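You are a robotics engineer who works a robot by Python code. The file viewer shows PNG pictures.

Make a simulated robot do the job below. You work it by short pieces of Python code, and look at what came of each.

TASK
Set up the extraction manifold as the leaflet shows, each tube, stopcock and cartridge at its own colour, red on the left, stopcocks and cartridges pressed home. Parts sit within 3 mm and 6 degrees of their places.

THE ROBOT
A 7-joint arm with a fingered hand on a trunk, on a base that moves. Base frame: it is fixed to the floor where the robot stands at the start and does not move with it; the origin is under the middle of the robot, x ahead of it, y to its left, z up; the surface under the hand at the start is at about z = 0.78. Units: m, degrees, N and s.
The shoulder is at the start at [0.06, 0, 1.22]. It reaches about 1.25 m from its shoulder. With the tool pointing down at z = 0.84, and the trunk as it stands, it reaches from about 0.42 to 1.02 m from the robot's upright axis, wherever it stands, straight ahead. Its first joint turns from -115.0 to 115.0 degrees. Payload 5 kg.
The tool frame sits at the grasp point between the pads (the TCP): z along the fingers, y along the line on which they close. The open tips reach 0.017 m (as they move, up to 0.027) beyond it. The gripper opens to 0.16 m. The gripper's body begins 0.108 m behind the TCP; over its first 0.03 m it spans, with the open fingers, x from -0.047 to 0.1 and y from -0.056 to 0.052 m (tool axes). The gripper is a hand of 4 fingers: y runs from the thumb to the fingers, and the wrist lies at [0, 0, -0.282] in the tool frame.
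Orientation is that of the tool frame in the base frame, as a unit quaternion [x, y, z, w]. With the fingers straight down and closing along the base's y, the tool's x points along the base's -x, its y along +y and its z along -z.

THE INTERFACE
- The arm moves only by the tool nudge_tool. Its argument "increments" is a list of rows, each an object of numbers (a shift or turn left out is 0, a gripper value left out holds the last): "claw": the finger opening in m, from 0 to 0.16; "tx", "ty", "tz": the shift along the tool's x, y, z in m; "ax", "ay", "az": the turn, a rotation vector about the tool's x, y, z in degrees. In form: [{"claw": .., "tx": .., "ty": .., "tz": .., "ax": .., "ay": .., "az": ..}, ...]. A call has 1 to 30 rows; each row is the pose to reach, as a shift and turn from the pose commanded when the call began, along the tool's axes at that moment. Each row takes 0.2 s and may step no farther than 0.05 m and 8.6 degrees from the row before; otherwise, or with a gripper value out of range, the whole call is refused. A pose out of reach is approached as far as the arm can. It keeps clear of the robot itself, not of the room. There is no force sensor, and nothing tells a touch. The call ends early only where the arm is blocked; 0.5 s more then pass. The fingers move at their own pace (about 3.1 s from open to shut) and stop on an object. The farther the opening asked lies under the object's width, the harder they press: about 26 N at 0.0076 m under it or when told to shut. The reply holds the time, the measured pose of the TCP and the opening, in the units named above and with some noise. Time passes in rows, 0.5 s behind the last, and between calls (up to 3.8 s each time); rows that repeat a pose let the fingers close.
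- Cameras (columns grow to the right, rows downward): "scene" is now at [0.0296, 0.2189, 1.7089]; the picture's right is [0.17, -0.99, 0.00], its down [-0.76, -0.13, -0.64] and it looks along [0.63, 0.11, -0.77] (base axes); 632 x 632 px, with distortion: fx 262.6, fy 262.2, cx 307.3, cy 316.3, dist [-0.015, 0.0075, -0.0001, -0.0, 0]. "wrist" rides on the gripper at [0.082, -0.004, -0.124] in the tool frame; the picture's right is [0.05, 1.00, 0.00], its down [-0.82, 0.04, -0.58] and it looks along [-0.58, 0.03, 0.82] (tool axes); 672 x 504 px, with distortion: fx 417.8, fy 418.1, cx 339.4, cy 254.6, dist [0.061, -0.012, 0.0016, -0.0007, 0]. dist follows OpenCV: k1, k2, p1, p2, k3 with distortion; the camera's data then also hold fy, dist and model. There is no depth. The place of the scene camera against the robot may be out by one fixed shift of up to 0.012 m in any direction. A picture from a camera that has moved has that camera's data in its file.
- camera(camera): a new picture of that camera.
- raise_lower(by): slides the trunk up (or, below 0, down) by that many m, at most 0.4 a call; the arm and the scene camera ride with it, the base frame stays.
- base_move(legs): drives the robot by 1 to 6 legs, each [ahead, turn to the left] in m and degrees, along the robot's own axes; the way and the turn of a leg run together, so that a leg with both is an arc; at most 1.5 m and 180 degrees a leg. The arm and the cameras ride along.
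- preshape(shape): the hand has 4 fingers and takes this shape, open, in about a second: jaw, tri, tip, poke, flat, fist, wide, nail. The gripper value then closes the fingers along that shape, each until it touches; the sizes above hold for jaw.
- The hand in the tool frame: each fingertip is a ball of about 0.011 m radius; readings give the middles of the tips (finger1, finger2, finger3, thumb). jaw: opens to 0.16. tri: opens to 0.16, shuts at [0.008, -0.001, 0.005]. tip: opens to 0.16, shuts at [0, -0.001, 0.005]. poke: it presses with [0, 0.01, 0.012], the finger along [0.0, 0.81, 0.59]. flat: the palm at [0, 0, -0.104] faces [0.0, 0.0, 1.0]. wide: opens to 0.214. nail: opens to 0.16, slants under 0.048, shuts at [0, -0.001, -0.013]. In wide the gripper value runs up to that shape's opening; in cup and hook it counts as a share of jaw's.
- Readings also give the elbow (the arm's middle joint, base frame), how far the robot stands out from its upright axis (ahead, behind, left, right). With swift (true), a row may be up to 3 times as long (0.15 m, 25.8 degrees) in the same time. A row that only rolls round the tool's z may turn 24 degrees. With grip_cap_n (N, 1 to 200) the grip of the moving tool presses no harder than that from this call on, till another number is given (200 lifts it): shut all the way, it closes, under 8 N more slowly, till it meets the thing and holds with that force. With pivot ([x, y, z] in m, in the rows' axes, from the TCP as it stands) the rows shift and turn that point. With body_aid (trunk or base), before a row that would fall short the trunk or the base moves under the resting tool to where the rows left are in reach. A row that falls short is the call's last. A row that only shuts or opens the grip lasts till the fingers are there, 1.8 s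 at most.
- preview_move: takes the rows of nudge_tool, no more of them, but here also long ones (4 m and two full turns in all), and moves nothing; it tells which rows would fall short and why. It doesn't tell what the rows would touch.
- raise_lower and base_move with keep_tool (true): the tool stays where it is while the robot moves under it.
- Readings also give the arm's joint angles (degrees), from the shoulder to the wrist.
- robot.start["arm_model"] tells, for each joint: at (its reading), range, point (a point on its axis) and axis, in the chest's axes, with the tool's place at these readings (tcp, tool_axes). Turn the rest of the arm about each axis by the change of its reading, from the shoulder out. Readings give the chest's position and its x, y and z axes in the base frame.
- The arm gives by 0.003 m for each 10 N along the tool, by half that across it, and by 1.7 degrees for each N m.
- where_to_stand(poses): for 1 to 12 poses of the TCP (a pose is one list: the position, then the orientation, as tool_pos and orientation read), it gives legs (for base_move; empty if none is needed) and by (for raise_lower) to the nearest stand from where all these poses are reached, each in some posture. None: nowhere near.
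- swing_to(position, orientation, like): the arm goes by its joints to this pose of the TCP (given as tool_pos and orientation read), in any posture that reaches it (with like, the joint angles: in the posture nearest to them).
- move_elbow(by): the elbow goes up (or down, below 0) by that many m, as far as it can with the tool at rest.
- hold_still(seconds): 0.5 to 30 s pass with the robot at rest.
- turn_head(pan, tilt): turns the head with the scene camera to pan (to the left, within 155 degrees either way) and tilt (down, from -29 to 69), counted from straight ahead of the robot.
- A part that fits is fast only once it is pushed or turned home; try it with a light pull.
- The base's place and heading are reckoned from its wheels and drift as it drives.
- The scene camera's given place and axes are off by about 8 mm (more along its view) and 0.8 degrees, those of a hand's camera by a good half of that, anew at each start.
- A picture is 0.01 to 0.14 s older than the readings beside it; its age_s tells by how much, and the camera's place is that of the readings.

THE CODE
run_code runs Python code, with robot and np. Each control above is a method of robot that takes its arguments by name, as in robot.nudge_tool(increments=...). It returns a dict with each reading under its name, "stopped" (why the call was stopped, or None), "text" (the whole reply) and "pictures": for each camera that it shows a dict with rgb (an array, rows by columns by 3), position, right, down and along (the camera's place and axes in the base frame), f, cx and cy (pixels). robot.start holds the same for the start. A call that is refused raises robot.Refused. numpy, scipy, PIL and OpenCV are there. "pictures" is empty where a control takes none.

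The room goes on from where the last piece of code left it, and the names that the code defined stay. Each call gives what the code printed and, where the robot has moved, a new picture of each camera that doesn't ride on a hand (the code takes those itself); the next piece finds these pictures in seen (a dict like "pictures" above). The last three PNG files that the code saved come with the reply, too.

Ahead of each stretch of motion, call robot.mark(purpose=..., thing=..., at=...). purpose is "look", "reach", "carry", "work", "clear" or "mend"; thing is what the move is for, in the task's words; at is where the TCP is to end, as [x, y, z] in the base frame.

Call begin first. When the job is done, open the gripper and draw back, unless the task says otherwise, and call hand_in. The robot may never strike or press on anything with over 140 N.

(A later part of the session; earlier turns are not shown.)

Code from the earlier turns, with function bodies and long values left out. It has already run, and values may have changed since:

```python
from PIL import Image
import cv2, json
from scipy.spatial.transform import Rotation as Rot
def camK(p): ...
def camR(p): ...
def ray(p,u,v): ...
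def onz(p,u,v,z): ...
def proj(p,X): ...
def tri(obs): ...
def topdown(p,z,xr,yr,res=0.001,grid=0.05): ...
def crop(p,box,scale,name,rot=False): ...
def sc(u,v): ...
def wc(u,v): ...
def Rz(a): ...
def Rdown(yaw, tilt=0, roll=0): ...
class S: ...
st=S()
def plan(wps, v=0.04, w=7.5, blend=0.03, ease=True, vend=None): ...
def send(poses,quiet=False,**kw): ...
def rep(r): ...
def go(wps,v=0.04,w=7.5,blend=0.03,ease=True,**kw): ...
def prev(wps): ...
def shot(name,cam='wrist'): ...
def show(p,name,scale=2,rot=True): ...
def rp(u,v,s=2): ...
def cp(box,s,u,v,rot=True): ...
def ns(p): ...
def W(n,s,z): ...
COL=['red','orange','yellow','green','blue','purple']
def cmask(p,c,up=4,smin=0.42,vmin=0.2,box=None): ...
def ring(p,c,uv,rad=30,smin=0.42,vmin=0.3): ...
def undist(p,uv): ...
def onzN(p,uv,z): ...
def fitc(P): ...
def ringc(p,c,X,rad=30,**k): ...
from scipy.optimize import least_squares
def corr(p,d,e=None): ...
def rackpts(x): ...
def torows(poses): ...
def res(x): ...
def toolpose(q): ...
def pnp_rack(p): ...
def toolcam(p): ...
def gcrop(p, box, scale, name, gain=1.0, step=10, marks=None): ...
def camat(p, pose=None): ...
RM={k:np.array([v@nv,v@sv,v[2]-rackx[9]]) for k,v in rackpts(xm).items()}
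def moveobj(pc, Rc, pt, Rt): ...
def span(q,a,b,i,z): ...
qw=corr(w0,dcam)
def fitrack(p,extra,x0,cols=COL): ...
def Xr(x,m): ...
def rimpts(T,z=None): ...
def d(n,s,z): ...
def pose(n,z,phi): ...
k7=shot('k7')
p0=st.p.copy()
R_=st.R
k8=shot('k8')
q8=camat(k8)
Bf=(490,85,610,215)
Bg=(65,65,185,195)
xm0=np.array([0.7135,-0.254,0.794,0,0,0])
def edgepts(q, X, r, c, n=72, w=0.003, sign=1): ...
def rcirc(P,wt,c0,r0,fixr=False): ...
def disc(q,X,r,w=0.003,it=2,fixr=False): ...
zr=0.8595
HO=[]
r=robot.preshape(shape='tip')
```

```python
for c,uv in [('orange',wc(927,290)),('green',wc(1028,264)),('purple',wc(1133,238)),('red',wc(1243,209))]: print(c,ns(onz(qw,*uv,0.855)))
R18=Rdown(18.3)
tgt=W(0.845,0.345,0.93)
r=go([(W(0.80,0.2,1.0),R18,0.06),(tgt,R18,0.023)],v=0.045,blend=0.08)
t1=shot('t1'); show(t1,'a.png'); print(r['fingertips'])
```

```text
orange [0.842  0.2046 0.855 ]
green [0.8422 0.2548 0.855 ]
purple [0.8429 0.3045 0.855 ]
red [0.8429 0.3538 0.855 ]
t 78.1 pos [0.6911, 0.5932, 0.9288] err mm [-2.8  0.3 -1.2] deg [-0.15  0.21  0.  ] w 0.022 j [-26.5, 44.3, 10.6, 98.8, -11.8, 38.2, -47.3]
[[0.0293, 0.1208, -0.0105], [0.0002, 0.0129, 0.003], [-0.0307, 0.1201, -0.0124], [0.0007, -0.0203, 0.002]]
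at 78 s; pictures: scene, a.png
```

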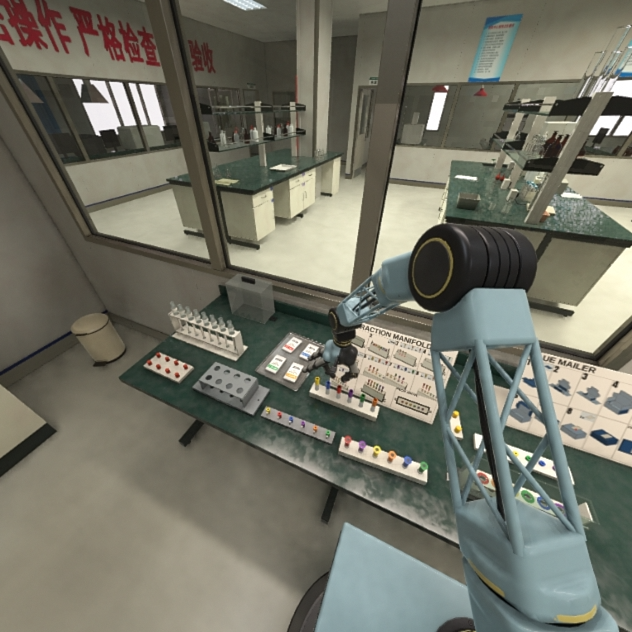

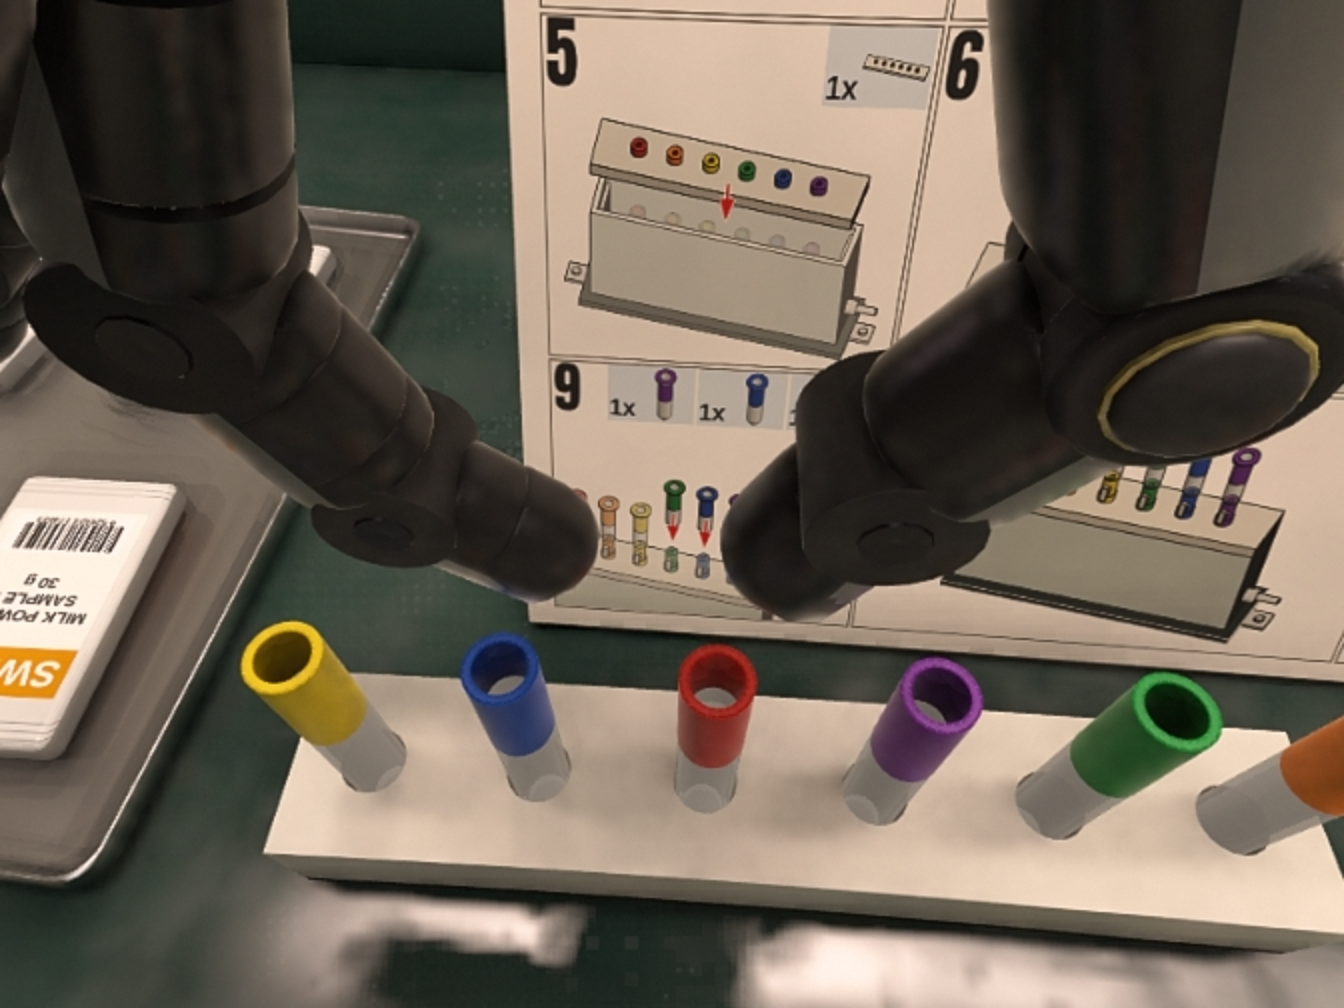

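```python
def sideview(p,x=0.0,yr=(-0.1,0.1),zr=(-0.09,0.09),res=0.00018,gain=2.0,marks=()):
    TC=toolcam(p); ys=np.arange(yr[1],yr[0],-res); zs=np.arange(zr[0],zr[1],res)
    Y,Z=np.meshgrid(ys,zs); uv=proj(TC,np.stack([np.full(Y.size,x),Y.ravel(),Z.ravel()],1)).astype(np.float32)
    im=cv2.remap(p['rgb'],uv[:,0].reshape(Y.shape),uv[:,1].reshape(Y.shape),cv2.INTER_CUBIC)
    im=(255*(im/255.)**(1/gain)).astype(np.uint8)
    for y in np.arange(np.ceil(yr[0]*100),yr[1]*100)/100:
        c=int((yr[1]-y)/res); im[::4,c]=(0,255,255); cv2.putText(im,'%d'%round(y*1000),(c+2,12),0,0.4,(0,255,255),1)
    for z in np.arange(np.ceil(zr[0]*100),zr[1]*100)/100:
        r_=int((z-zr[0])/res); im[r_,::4]=(0,255,255); cv2.putText(im,'%d'%round(z*1000),(2,r_-2),0,0.4,(0,255,255),1)
    for m in marks: cv2.circle(im,(int((yr[1]-m[1])/res),int((m[2]-zr[0])/res)),3,(255,0,255),-1)
    return im
t1b=shot('t1b')
Image.fromarray(sideview(t1b,zr=(-0.09,0.04),res=0.00014,marks=st.last['fingertips'])).save('a.png')
qt=camat(t1b)
TUB={}
for c,uv in [('yellow',rp(283,659)),('blue',rp(501,669)),('red',rp(717,682)),('purple',rp(942,697)),('green',rp(1178,713))]:
    for z in (0.855,0.86):
        X,r_,e=disc(qt,onz(qt,*uv,z),0.008,w=0.0012); print(c,ns(X),round(r_,4),round(e,3))
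for c,a,b in [('green',rp(1178,713),wc(1028,264)),('purple',rp(942,697),wc(1133,238)),('red',rp(717,682),wc(1243,209))]:
    X,e=tri([(qt,*a),(qw,*b)]); print(c,ns(X),e)
for z in (0.805,0.81,0.815): print(z,[ns(onz(qt,*rp(*uv),z)) for uv in [(374,762),(538,772),(706,783),(876,795),(1050,808),(1230,820)]])
```

```text
yellow [0.8499 0.4401 0.855 ] 0.0085 0.305
yellow [0.8478 0.4376 0.86  ] 0.0083 0.302
blue [0.8508 0.3858 0.855 ] 0.0072 0.072
blue [0.8486 0.3833 0.86  ] 0.0083 0.209
red [0.8502 0.331  0.855 ] 0.0073 0.109
red [0.8473 0.33   0.86  ] 0.0082 0.33
purple [0.8483 0.2767 0.855 ] 0.0083 0.287
purple [0.8462 0.2783 0.86  ] 0.0081 0.267
green [0.8488 0.2215 0.855 ] 0.0071 0.035
green [0.8453 0.224  0.86  ] 0.0082 0.289
green [0.8296 0.2438 0.891 ] [array([-0.5, -8.7]), array([0.4, 3.5])]
purple [0.8295 0.2887 0.8925] [array([ 0. , -8.3]), array([0.3, 3.6])]
red [0.8291 0.3329 0.8941] [array([ 0.6, -9.1]), array([0.2, 4.1])]
0.805 [array([0.8413, 0.4292, 0.805 ]), array([0.8405, 0.3808, 0.805 ]), array([0.8398, 0.3317, 0.805 ]), array([0.8392, 0.2831, 0.805 ]), array([0.8387, 0.2349, 0.805 ]), array([0.8388, 0.1869, 0.805 ])]
0.81 [array([0.8397, 0.4273, 0.81  ]), array([0.839, 0.38 , 0.81 ]), array([0.8383, 0.3319, 0.81  ]), array([0.8377, 0.2842, 0.81  ]), array([0.8372, 0.237 , 0.81  ]), array([0.8373, 0.19  , 0.81  ])]
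0.815 [array([0.8382, 0.4255, 0.815 ]), array([0.8375, 0.3791, 0.815 ]), array([0.8368, 0.332 , 0.815 ]), array([0.8362, 0.2853, 0.815 ]), array([0.8357, 0.2391, 0.815 ]), array([0.8359, 0.1931, 0.815 ])]
at 78 s; pictures: a.png
```

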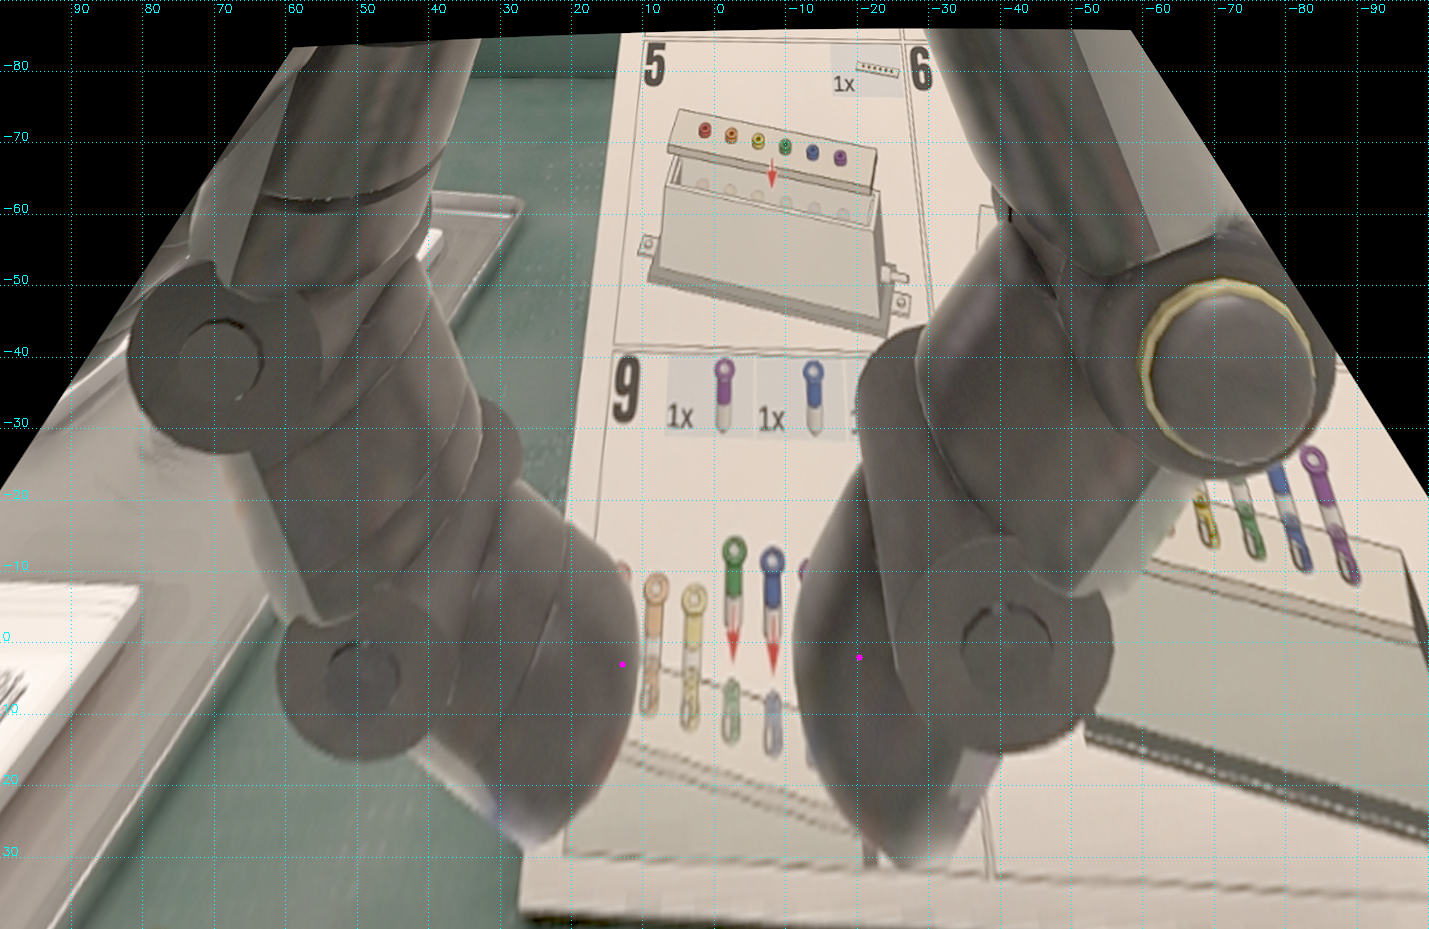

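```python
Bj=(440,40,570,205)
gcrop(t1b,Bj,8,'a.png',1.2); 
Bk=(270,80,350,195)
gcrop(t1b,Bk,11,'b.png',1.3)
print(ns(onz(qt,*rp(308,879),0.783)),[ns(onz(qt,*rp(264,852),z)) for z in (0.805,0.81,0.815)])
```

```text
[0.8135 0.4474 0.783 ] [array([0.8159, 0.4526, 0.805 ]), array([0.8149, 0.4503, 0.81  ]), array([0.8139, 0.448 , 0.815 ])]
at 78 s; pictures: a.png, b.png
```

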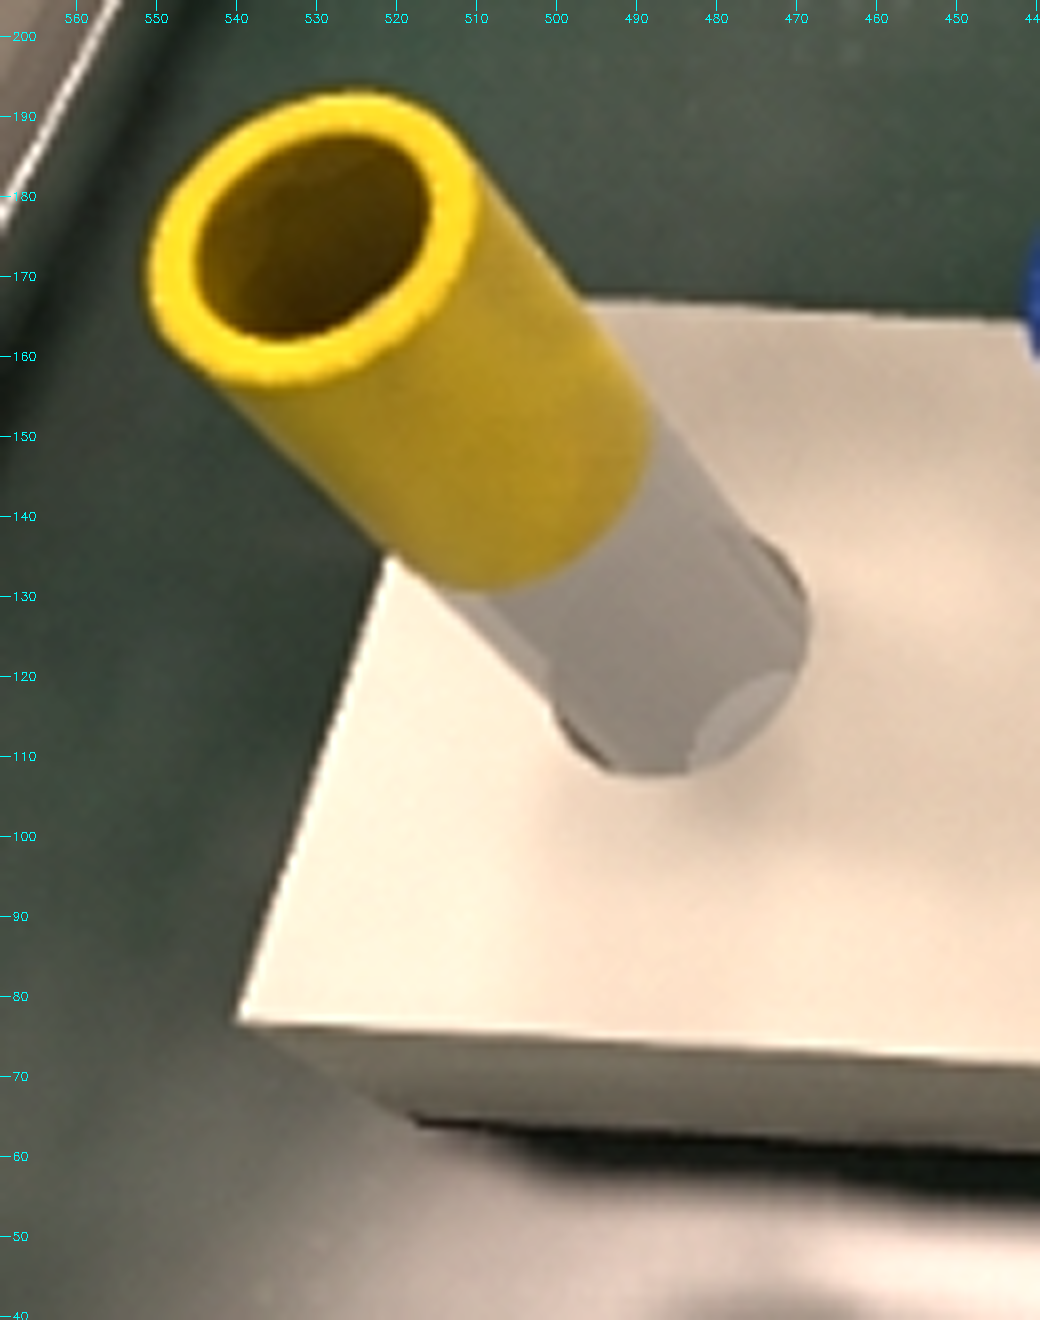

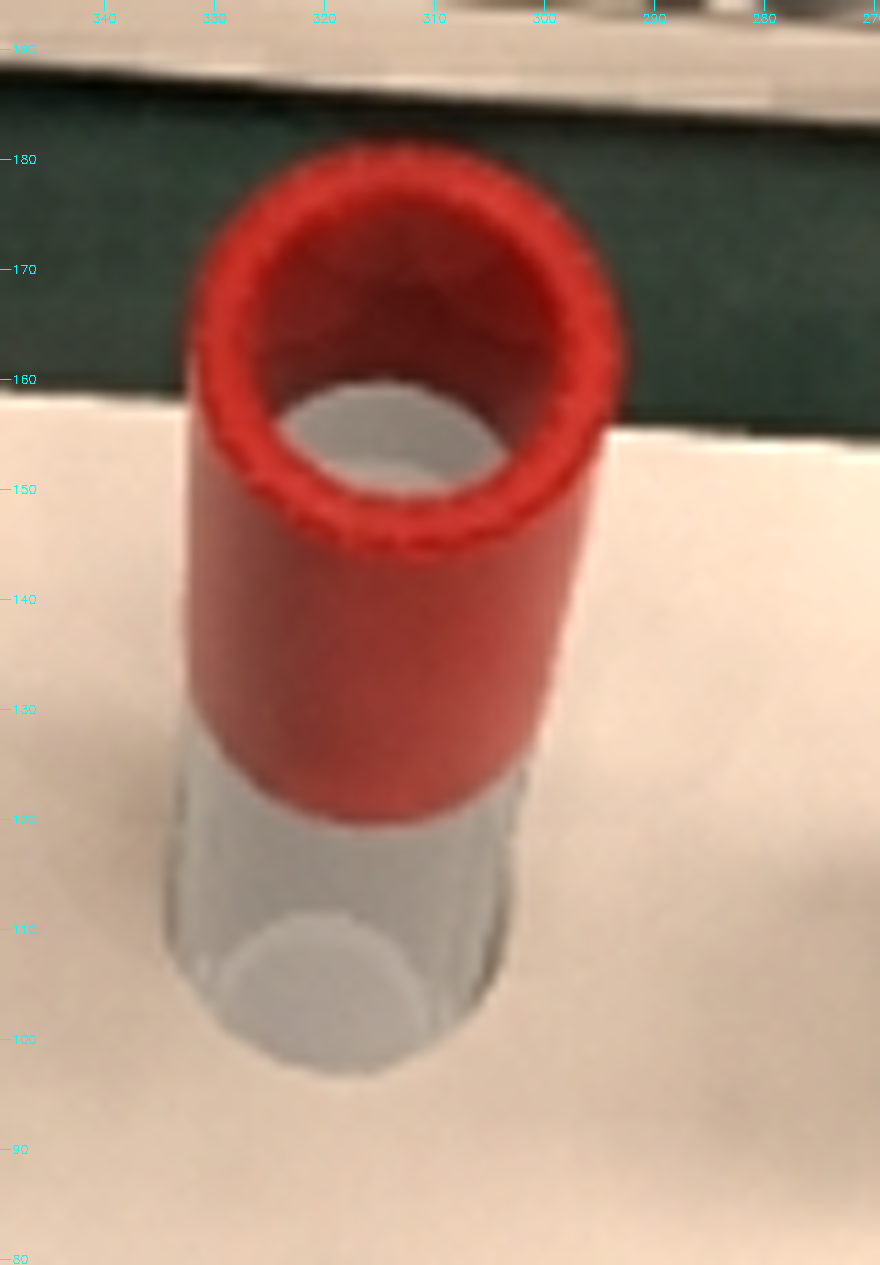

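```python
def annulus(q,X,radii,search=0.004):
    # centre of concentric circles in the plane z = X[2], by gradient score
    from scipy.optimize import minimize
    from scipy.ndimage import gaussian_filter
    res=0.0001; h=max(radii)+search+0.002; g=np.arange(-h,h,res); X=np.array(X,float)
    A,B=np.meshgrid(g,g,indexing='ij'); uv=proj(q,np.stack([X[0]+A.ravel(),X[1]+B.ravel(),np.full(A.size,X[2])],1)).astype(np.float32)
    im=cv2.remap(np.sqrt(q['rgb'].astype(np.float32)),uv[:,0].reshape(A.shape),uv[:,1].reshape(A.shape),cv2.INTER_CUBIC,borderMode=cv2.BORDER_REPLICATE)
    ga=gaussian_filter(im,(2,2,0),order=(1,0,0)); gb=gaussian_filter(im,(2,2,0),order=(0,1,0))
    a=np.linspace(0,2*np.pi,90,endpoint=False); ca,sa=np.cos(a),np.sin(a)
    def sc(c,rs=radii):
        s=0
        for r in rs:
            i=((c[0]+r*ca+h)/res).astype(np.float32)[None]; j=((c[1]+r*sa+h)/res).astype(np.float32)[None]
            d=cv2.remap(ga,j,i,cv2.INTER_LINEAR)[0]*ca[:,None]+cv2.remap(gb,j,i,cv2.INTER_LINEAR)[0]*sa[:,None]
            s+=np.sqrt(np.linalg.norm(d,axis=1)).mean()
        return s
    gs=np.arange(-search,search+1e-9,0.0002); best=max(((sc((u,v)),u,v) for u in gs for v in gs))
    o=minimize(lambda x:-sc(x[:2]*1e-3,[r*x[2] for r in radii]),[best[1]*1e3,best[2]*1e3,1.0],method='Nelder-Mead',options=dict(xatol=1e-3,fatol=1e-5,initial_simplex=np.array([[best[1]*1e3,best[2]*1e3,1.0]]*4)+np.array([[0,0,0],[.15,0,0],[0,.15,0],[0,0,.02]])))
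    return X+[o.x[0]*1e-3,o.x[1]*1e-3,0],o.x[2],-o.fun
ZT=0.885; TR=(0.0060,0.0083)
for c,uv in [('yellow',rp(283,659)),('blue',rp(501,669)),('red',rp(717,682)),('purple',rp(942,697)),('green',rp(1178,713))]:
    X,k,s_=annulus(qt,onz(qt,*uv,ZT),TR,0.002); TUB[c]=X; print(c,ns(X),round(k,3),round(s_,2),'hole',)
print([ns(onz(qt,*rp(*uv),0.816)) for uv in [(374,762),(538,772),(706,783),(876,795),(1050,808),(1230,820)]])
tgt=TUB['red']+[0,0,-0.002]
robot.mark(purpose='reach',thing='red tube',at=list(tgt))
r=go([(tgt+[0,0,0.022],R18,0.024,0.02),(tgt,R18,0.024,0.011)],blend=0.006,ease=False)
t2=shot('t2'); show(t2,'a.png'); print(r['fingertips'])
q=camat(t2)
for c in ['yellow','blue','purple','green']:
    X,k,s_=annulus(q,TUB[c],TR,0.003); print(c,ns(X),round(k,3),round(s_,2))
```

```text
yellow [0.8383 0.4254 0.885 ] 0.999 2.17 hole
blue [0.8378 0.3788 0.885 ] 1.007 1.31 hole
red [0.8373 0.3324 0.885 ] 1.017 1.35 hole
purple [0.8368 0.2859 0.885 ] 0.995 1.65 hole
green [0.8362 0.2394 0.885 ] 0.991 2.05 hole
[array([0.8379, 0.4252, 0.816 ]), array([0.8372, 0.379 , 0.816 ]), array([0.8365, 0.3321, 0.816 ]), array([0.8359, 0.2856, 0.816 ]), array([0.8354, 0.2396, 0.816 ]), array([0.8356, 0.1937, 0.816 ])]
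t 79.4 pos [0.6883, 0.5783, 0.8822] err mm [-2.3 -0.2 -0.8] deg [-0.02  0.11  0.  ] w 0.0245 j [-26.4, 47.2, 9.7, 100.9, -12.8, 33.0, -46.9]
[[0.0302, 0.1228, -0.0136], [0.0, 0.0223, 0.0061], [-0.03, 0.1244, -0.0144], [-0.0004, -0.0234, 0.0041]]
yellow [0.8382 0.4257 0.885 ] 0.997 2.07
blue [0.8402 0.3765 0.885 ] 1.001 0.47
purple [0.8367 0.2848 0.885 ] 0.999 0.71
green [0.8365 0.2398 0.885 ] 0.993 1.99
at 79 s; pictures: scene, a.png
```

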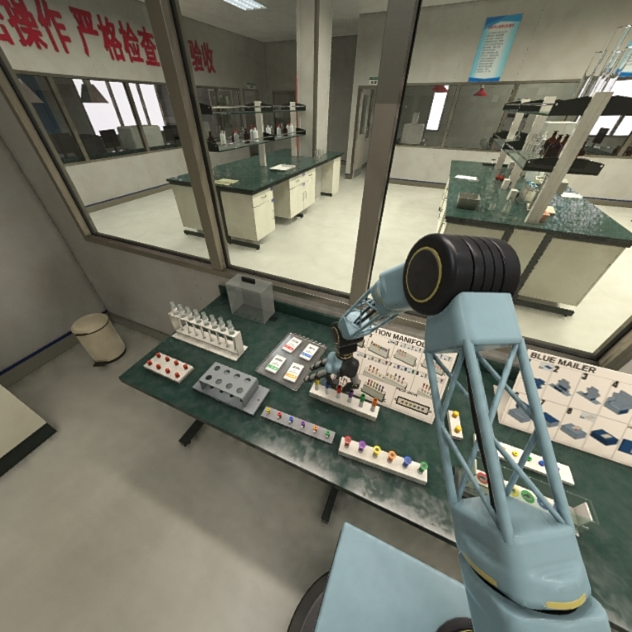

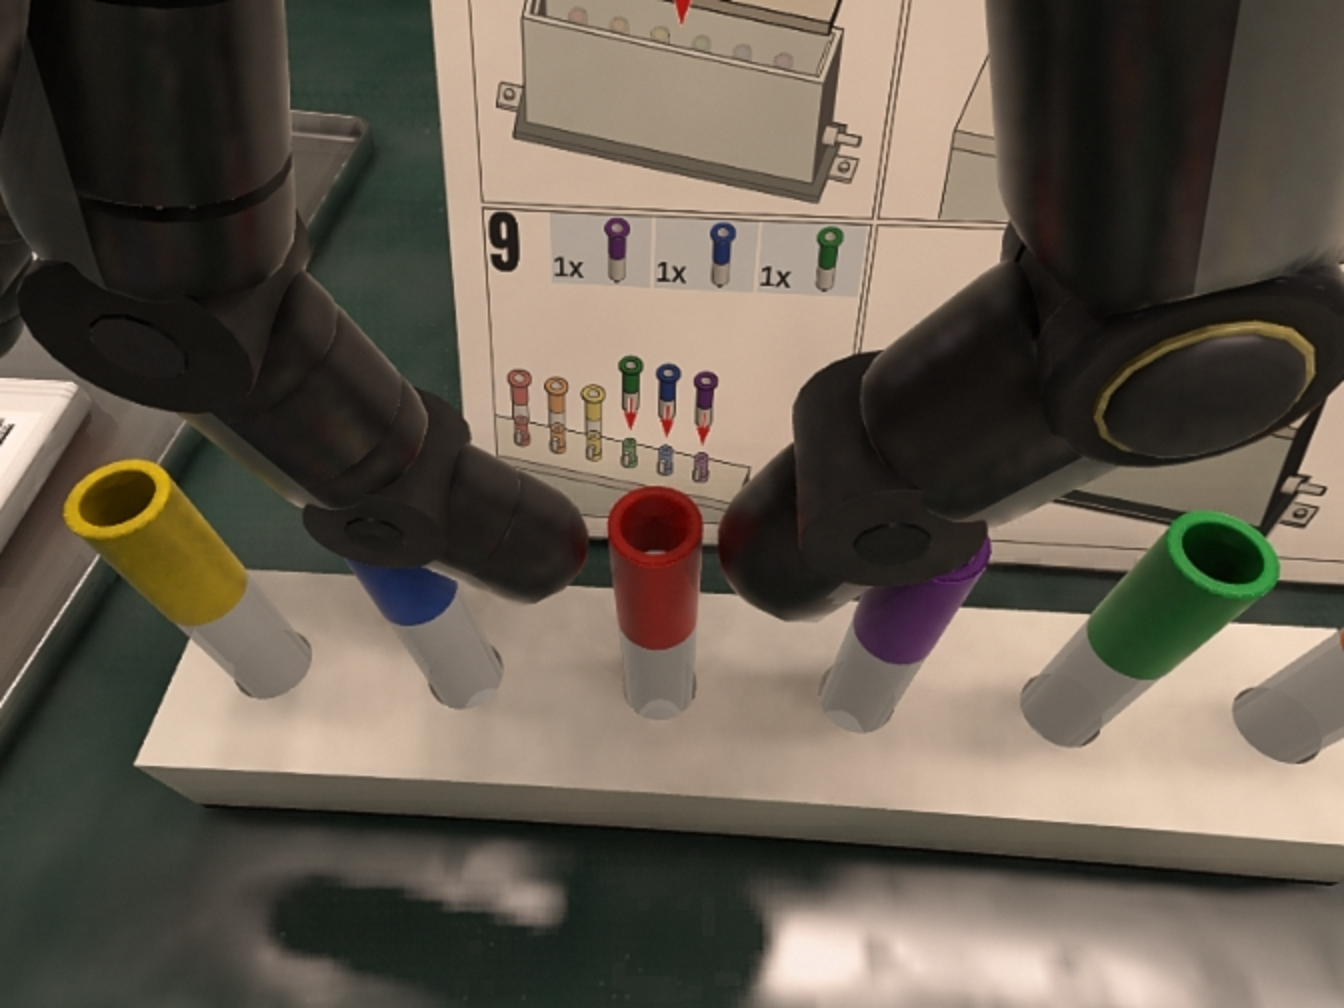

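```python
r=send([(st.p,st.R,0.0)],grip_cap_n=12); print(r['fingertips'])
t3=shot('t3')
HOLE={c:HO[i].copy() for i,c in enumerate(COL)}
robot.mark(purpose='carry',thing='red tube',at=list(HOLE['red']*[1,1,0]+[0,0,0.918]))
p0=st.p.copy()
r=go([(p0+[0,0,0.05],R18,None,0.02)],ease=False); print(r['fingertips'])
t4=shot('t4'); show(t3,'a.png'); show(t4,'b.png')
```

```text
t 80.7 pos [0.6883, 0.5784, 0.8818] err mm [-2.3 -0.1 -1.2] deg [0.21 0.15 0.  ] w 0.0133 j [-26.4, 47.2, 9.8, 100.9, -12.8, 32.9, -47.0]
[[0.0298, 0.111, -0.0039], [0.0003, 0.0147, 0.0063], [-0.03, 0.1144, -0.0054], [0.0002, -0.018, 0.0026]]
t 81.7 pos [0.6894, 0.5806, 0.9319] err mm [-1.2  2.1 -1.1] deg [0.23 0.04 0.  ] w 0.0113 j [-25.6, 43.1, 10.9, 100.9, -12.1, 37.1, -47.5]
[[0.0298, 0.0983, 0.0036], [0.0003, 0.0162, 0.0061], [-0.0301, 0.0967, 0.0031], [0.0002, -0.0185, 0.0038]]
at 82 s; pictures: scene, a.png, b.png
```

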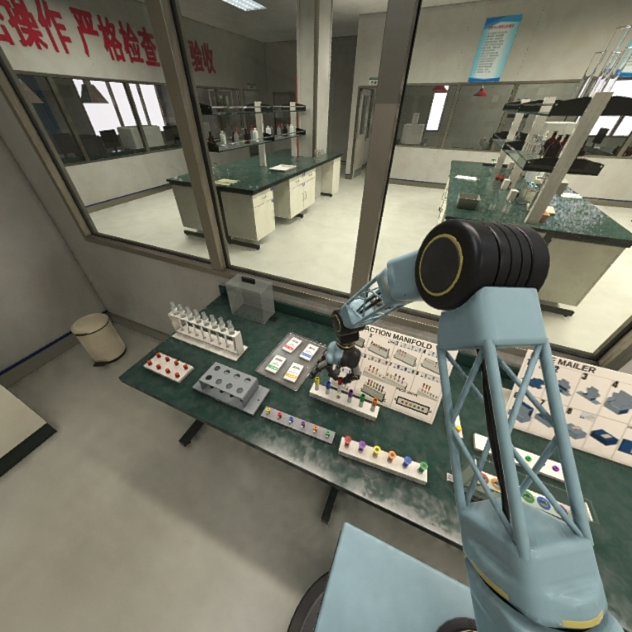

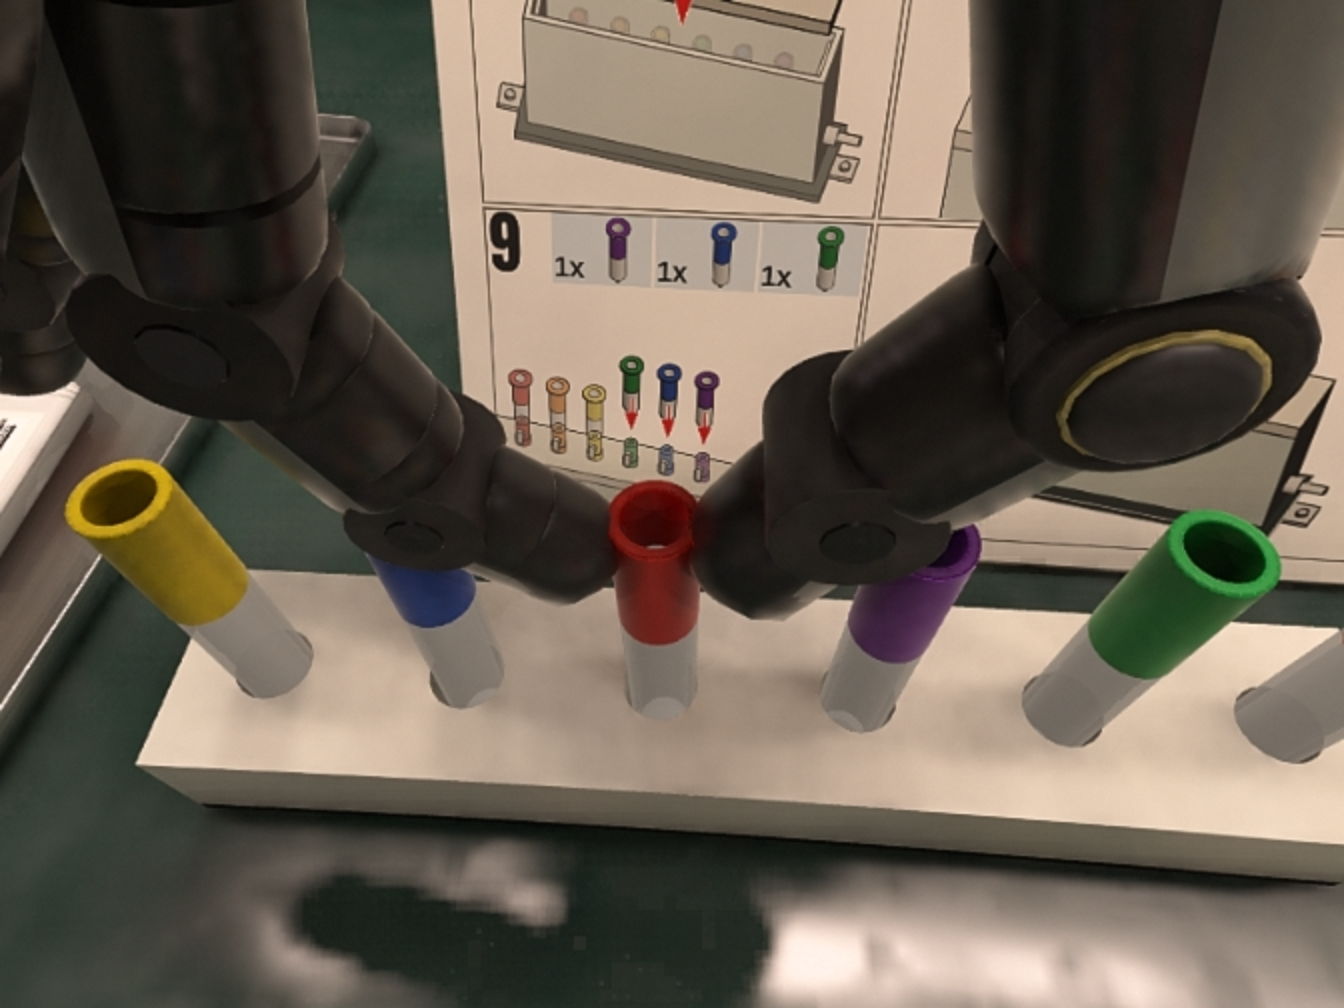

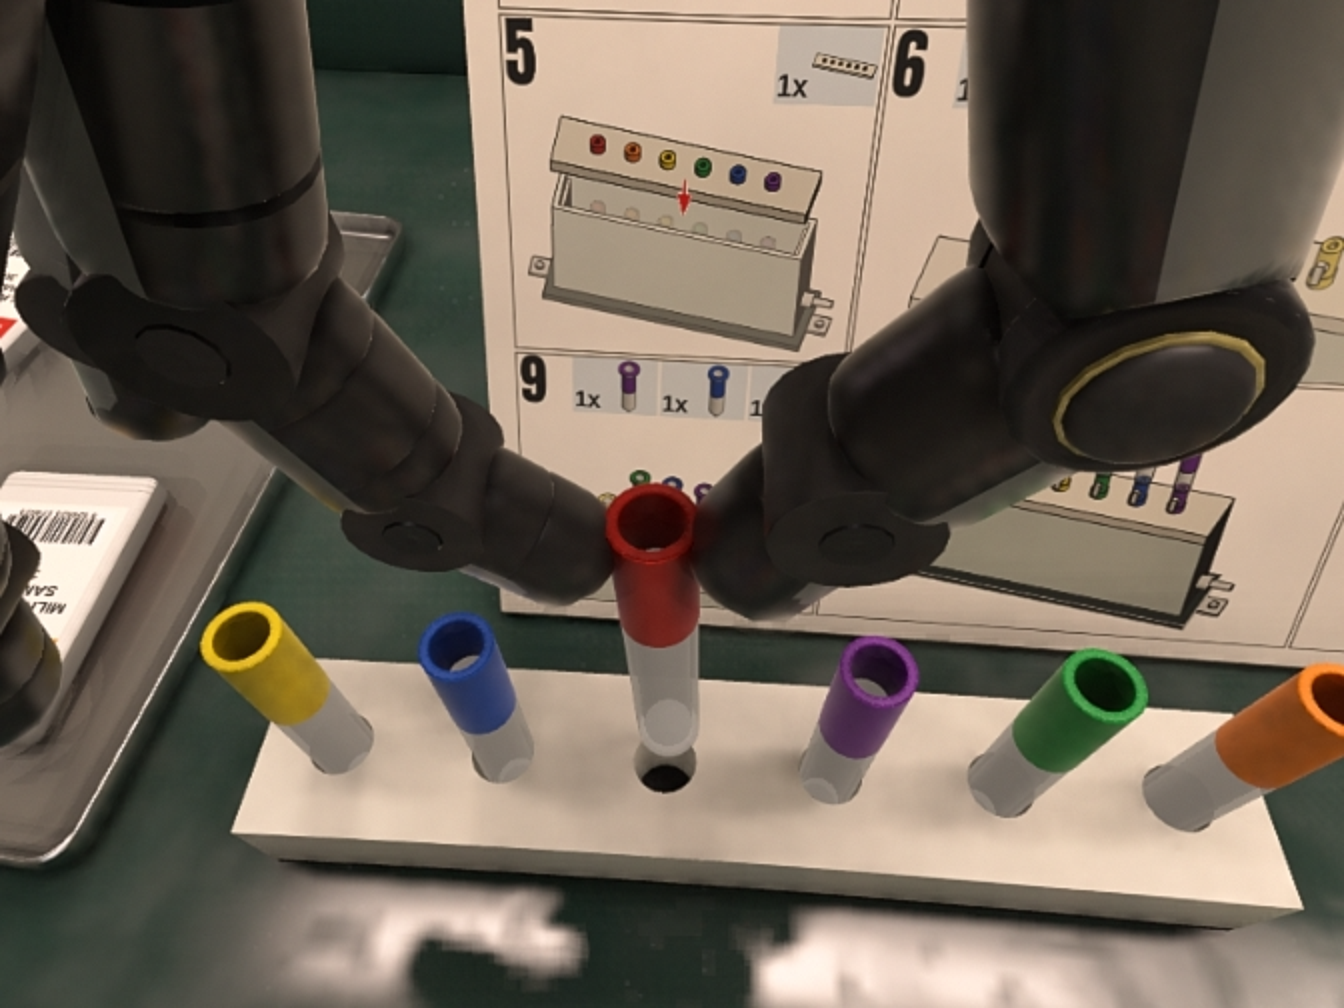

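```python
t5=shot('t5')
TC=toolcam(t5)
Bk=(300,110,390,275)
def circ(X,r,n=24): 
    a=np.linspace(0,2*np.pi,n,endpoint=False); return np.array(X)+r*np.stack([np.cos(a),np.sin(a),0*a],1)
Xt,k,s_=annulus(TC,[0,0,-0.002],TR,0.002); print(Xt,k,s_)
Xb=onz(TC,*rp(668,722),0.097); print(Xb)
gcrop(t5,Bk,8,'a.png',1.3,marks=proj(TC,np.r_[circ(Xt,0.0083),circ(Xb,0.008)]))
show(t5,'b.png')
```

```text
[-0.00058855  0.0010967  -0.002     ] 0.9819333089107727 1.5837157634186378
[-0.001891   -0.00187094  0.097     ]
at 82 s; pictures: a.png, b.png
```

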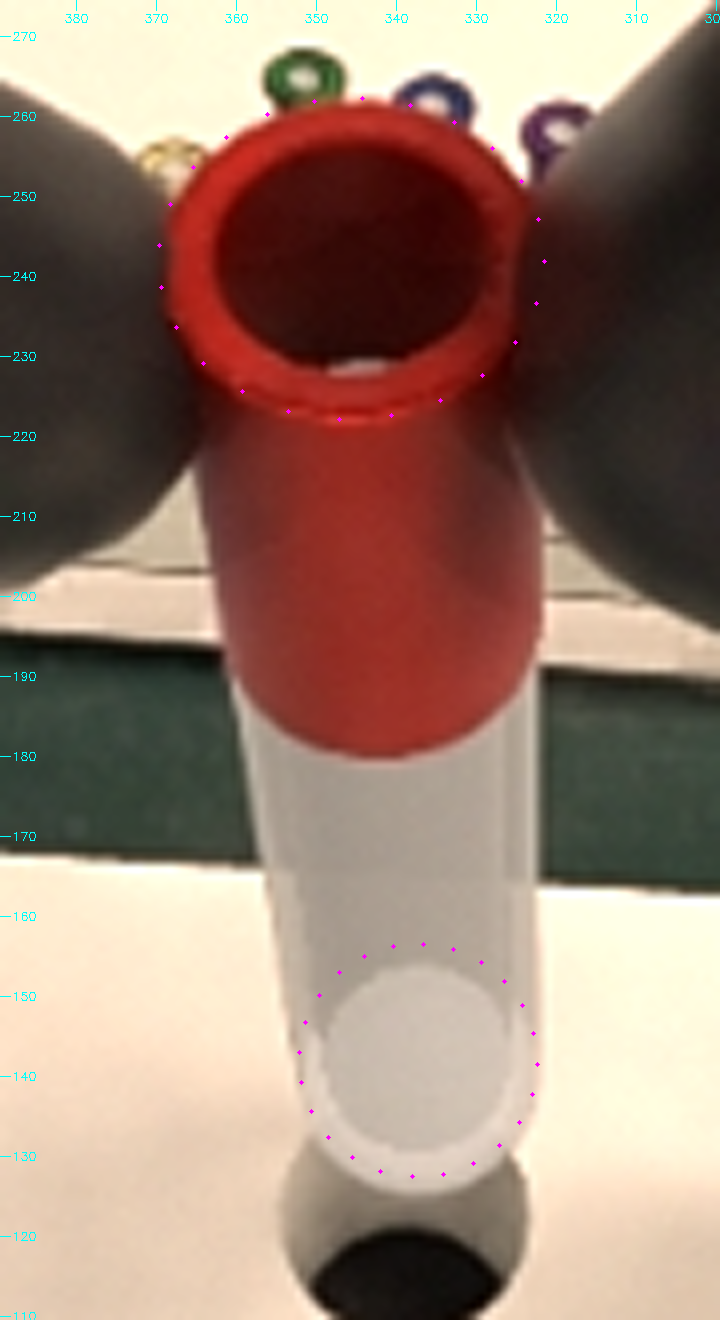

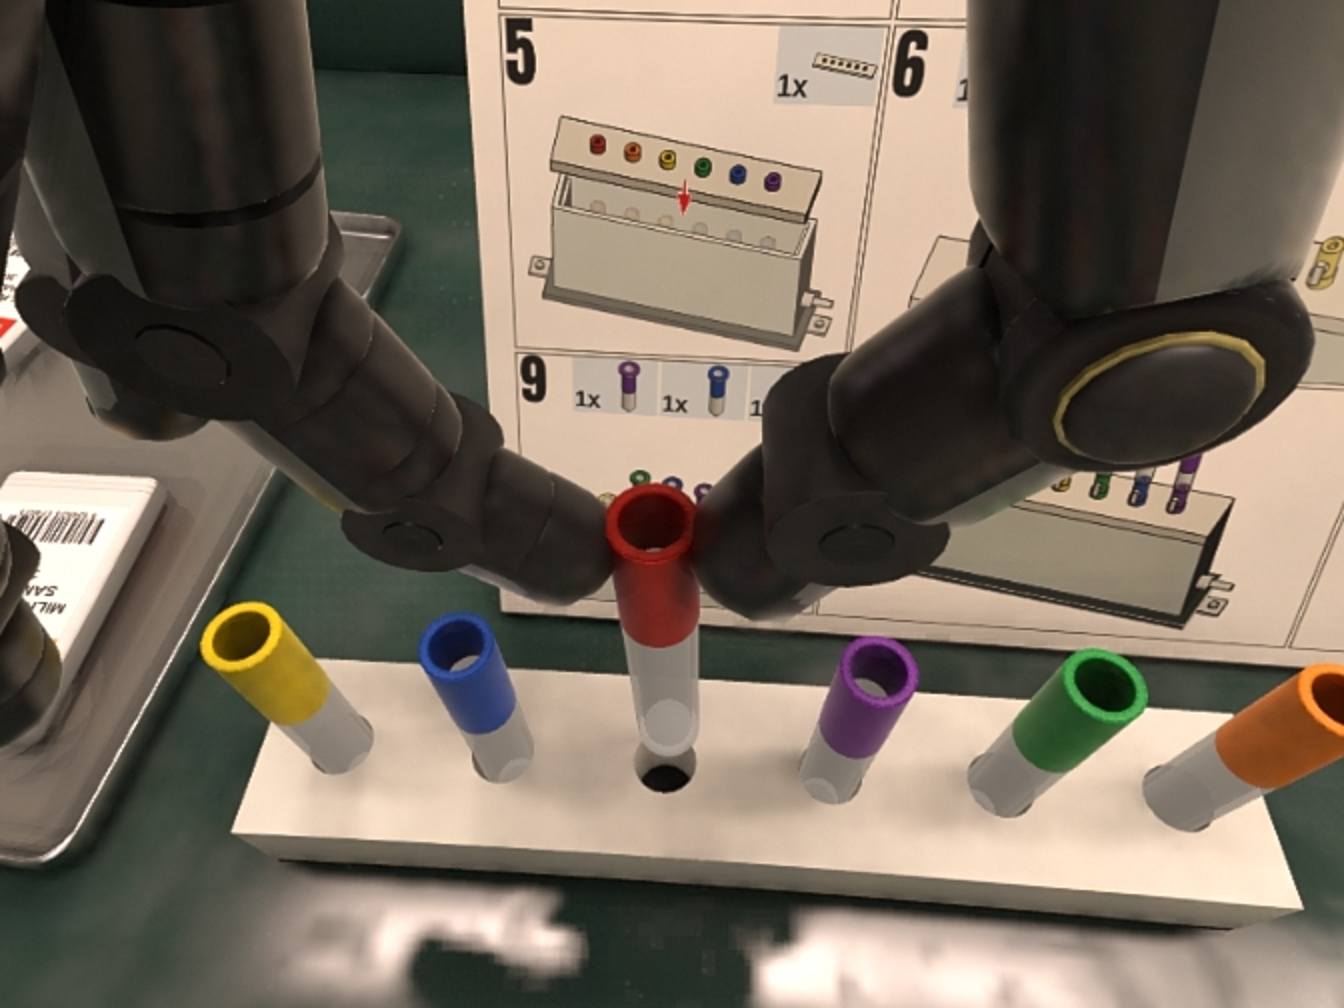

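```python
def tube_in_hand(p,g=None):
    TC=toolcam(p)
    zt=-0.002
    Xt,k,s_=annulus(TC,[0,0,zt],TR,0.0025)
    Xb,k2,s2=annulus(TC,[0,-0.001,zt+0.097] if g is None else g[1]-[0,0,0.003],(0.0064,),0.005 if g is None else 0.002)
    Xb=Xb+(Xb-Xt)/0.097*0.003
    print('tube top',np.round(Xt*1000,1),round(k,3),round(s_,2),'foot',np.round(Xb*1000,1),round(k2,3),round(s2,2))
    return Xt,Xb
def upright(Xt,Xb,R):
    a=R.apply(Xb-Xt); a/=np.linalg.norm(a); v=np.cross(a,[0,0,-1.]); s_=np.linalg.norm(v)
    return Rot.from_rotvec(v/max(s_,1e-9)*np.arcsin(s_))*R
Xt,Xb=tube_in_hand(t5)
Ru=upright(Xt,Xb,R18)
hov=HOLE['red']+[0,0,0.010]-Ru.apply(Xb)
p0=st.p.copy()
r=go([(p0+W(-0.01,0,0.085),R18,None),(W(0.72,-0.06,1.04),Ru,None),(hov*[1,1,0]+[0,0,1.04],Ru,None),(hov,Ru,None,0.025)],v=0.048,blend=0.03)
u1=shot('u1'); show(u1,'a.png'); print(r['fingertips'])
```

```text
tube top [-0.6  1.1 -2. ] 0.983 1.58 foot [-1.2 -2.  98. ] 0.985 0.4
t 85.5 pos [0.7213, 0.0721, 0.9678] err mm [-2.7 -0.3  0.3] deg [-0.09  0.15 -0.11] w 0.0114 j [22.5, 24.4, 7.7, 133.2, -4.3, 23.6, -102.3]
[[0.0296, 0.0942, 0.0034], [0.0003, 0.0162, 0.0061], [-0.03, 0.0945, 0.0051], [0.0002, -0.0185, 0.0038]]
at 85 s; pictures: scene, a.png
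```

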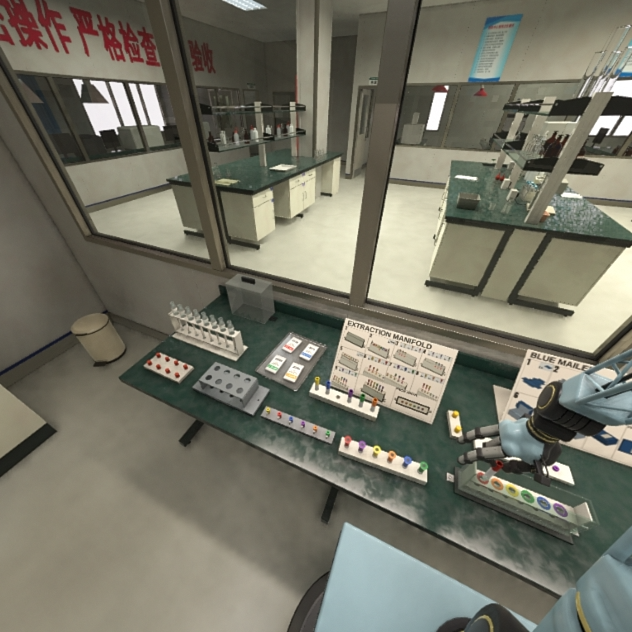

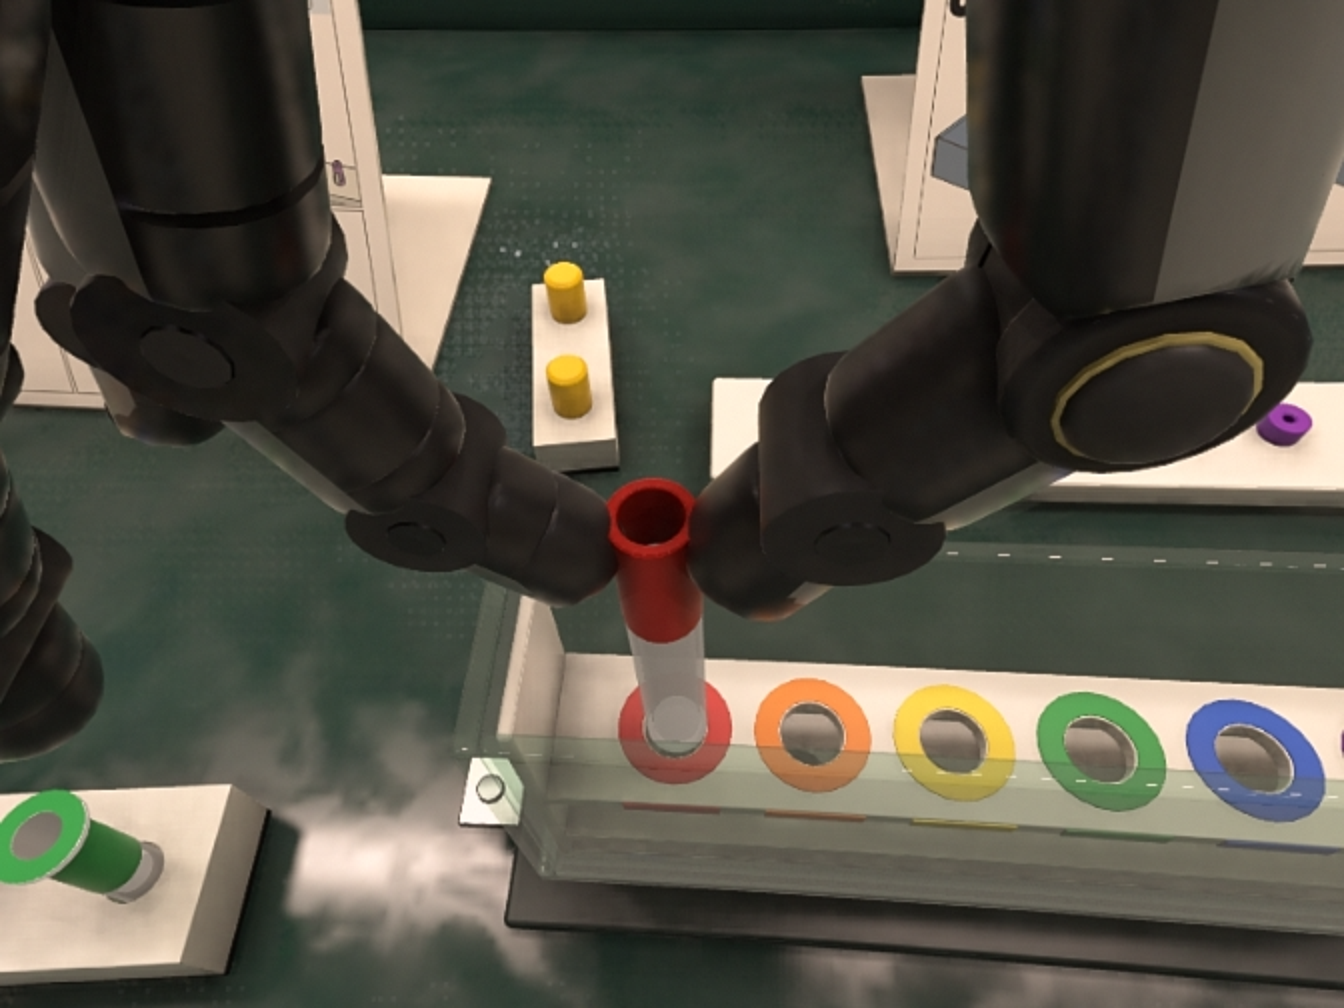

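```python
def rack_seen(p,cols=COL):
    q=camat(p); D=[]; 
    for c in cols:
        uv=proj(q,HOLE[c])[0]
        if not(35<uv[0]<637 and 35<uv[1]<470): continue
        X,r_,e=disc(q,HOLE[c],0.016,w=0.004,it=3)
        if e<0.15 and abs(r_-0.016)<0.0005: D.append((c,X,r_))
        else: print(' skip',c,round(r_,4),round(e,2))
    # similarity about the camera: height from the spacing
    o=q['position']; A=np.array([HOLE[c] for c,_,_ in D]); B=np.array([X for _,X,_ in D])
    def f(x):
        P=o+(B-o)*x[2]; cen=A.mean(0); Q=Rz(x[3]).apply(A-cen)+cen+[x[0],x[1],0]
        return np.r_[((P-Q)[:,:2]/0.0001).ravel(),(x[2]-1)/0.01,x[3]/0.5]
    x=least_squares(f,[0,0,1,0]).x; cen=A.mean(0); dz=(B[0,2]-o[2])*(x[2]-1)
    print('rings',[c for c,_,_ in D],'shift mm',np.round(ns(np.array([x[0],x[1],dz]))*1000,1),'yaw',round(x[3],2),'res',np.round(np.abs(f(x)[:-2]).max()*0.1,2))
    return {c:Rz(x[3]).apply(HOLE[c]-cen)+cen+[x[0],x[1],dz] for c in COL}
u1b=shot('u1b')
H=rack_seen(u1b); Xt,Xb=tube_in_hand(u1b)
tube_in_hand(u1)
print('foot - hole',np.round(ns(st.p+st.R.apply(Xb)-H['red'])*1000,1),'top - hole',np.round(ns(st.p+st.R.apply(Xt)-H['red'])*1000,1))
TC=toolcam(u1b)
gcrop(u1b,(295,100,385,275),8,'a.png',1.3,marks=np.r_[proj(TC,np.r_[circ(Xt,0.0083),circ(Xb,0.008)]),proj(camat(u1b),circ(H['red'],0.009,16))])
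```

```text
rings ['red', 'orange', 'yellow', 'green', 'blue'] shift mm [ 3.2 -1.3  0. ] yaw -0.3 res 0.03
tube top [-1.7  1.3 -2. ] 0.991 1.57 foot [-0.9 -4.3 98. ] 1.201 0.5
tube top [-1.7  1.3 -2. ] 0.99 1.56 foot [-0.8 -4.7 98. ] 1.229 0.49
foot - hole [-4.  -1.   9.9] top - hole [ -2.5   1.6 110. ]
at 85 s; pictures: a.png
```

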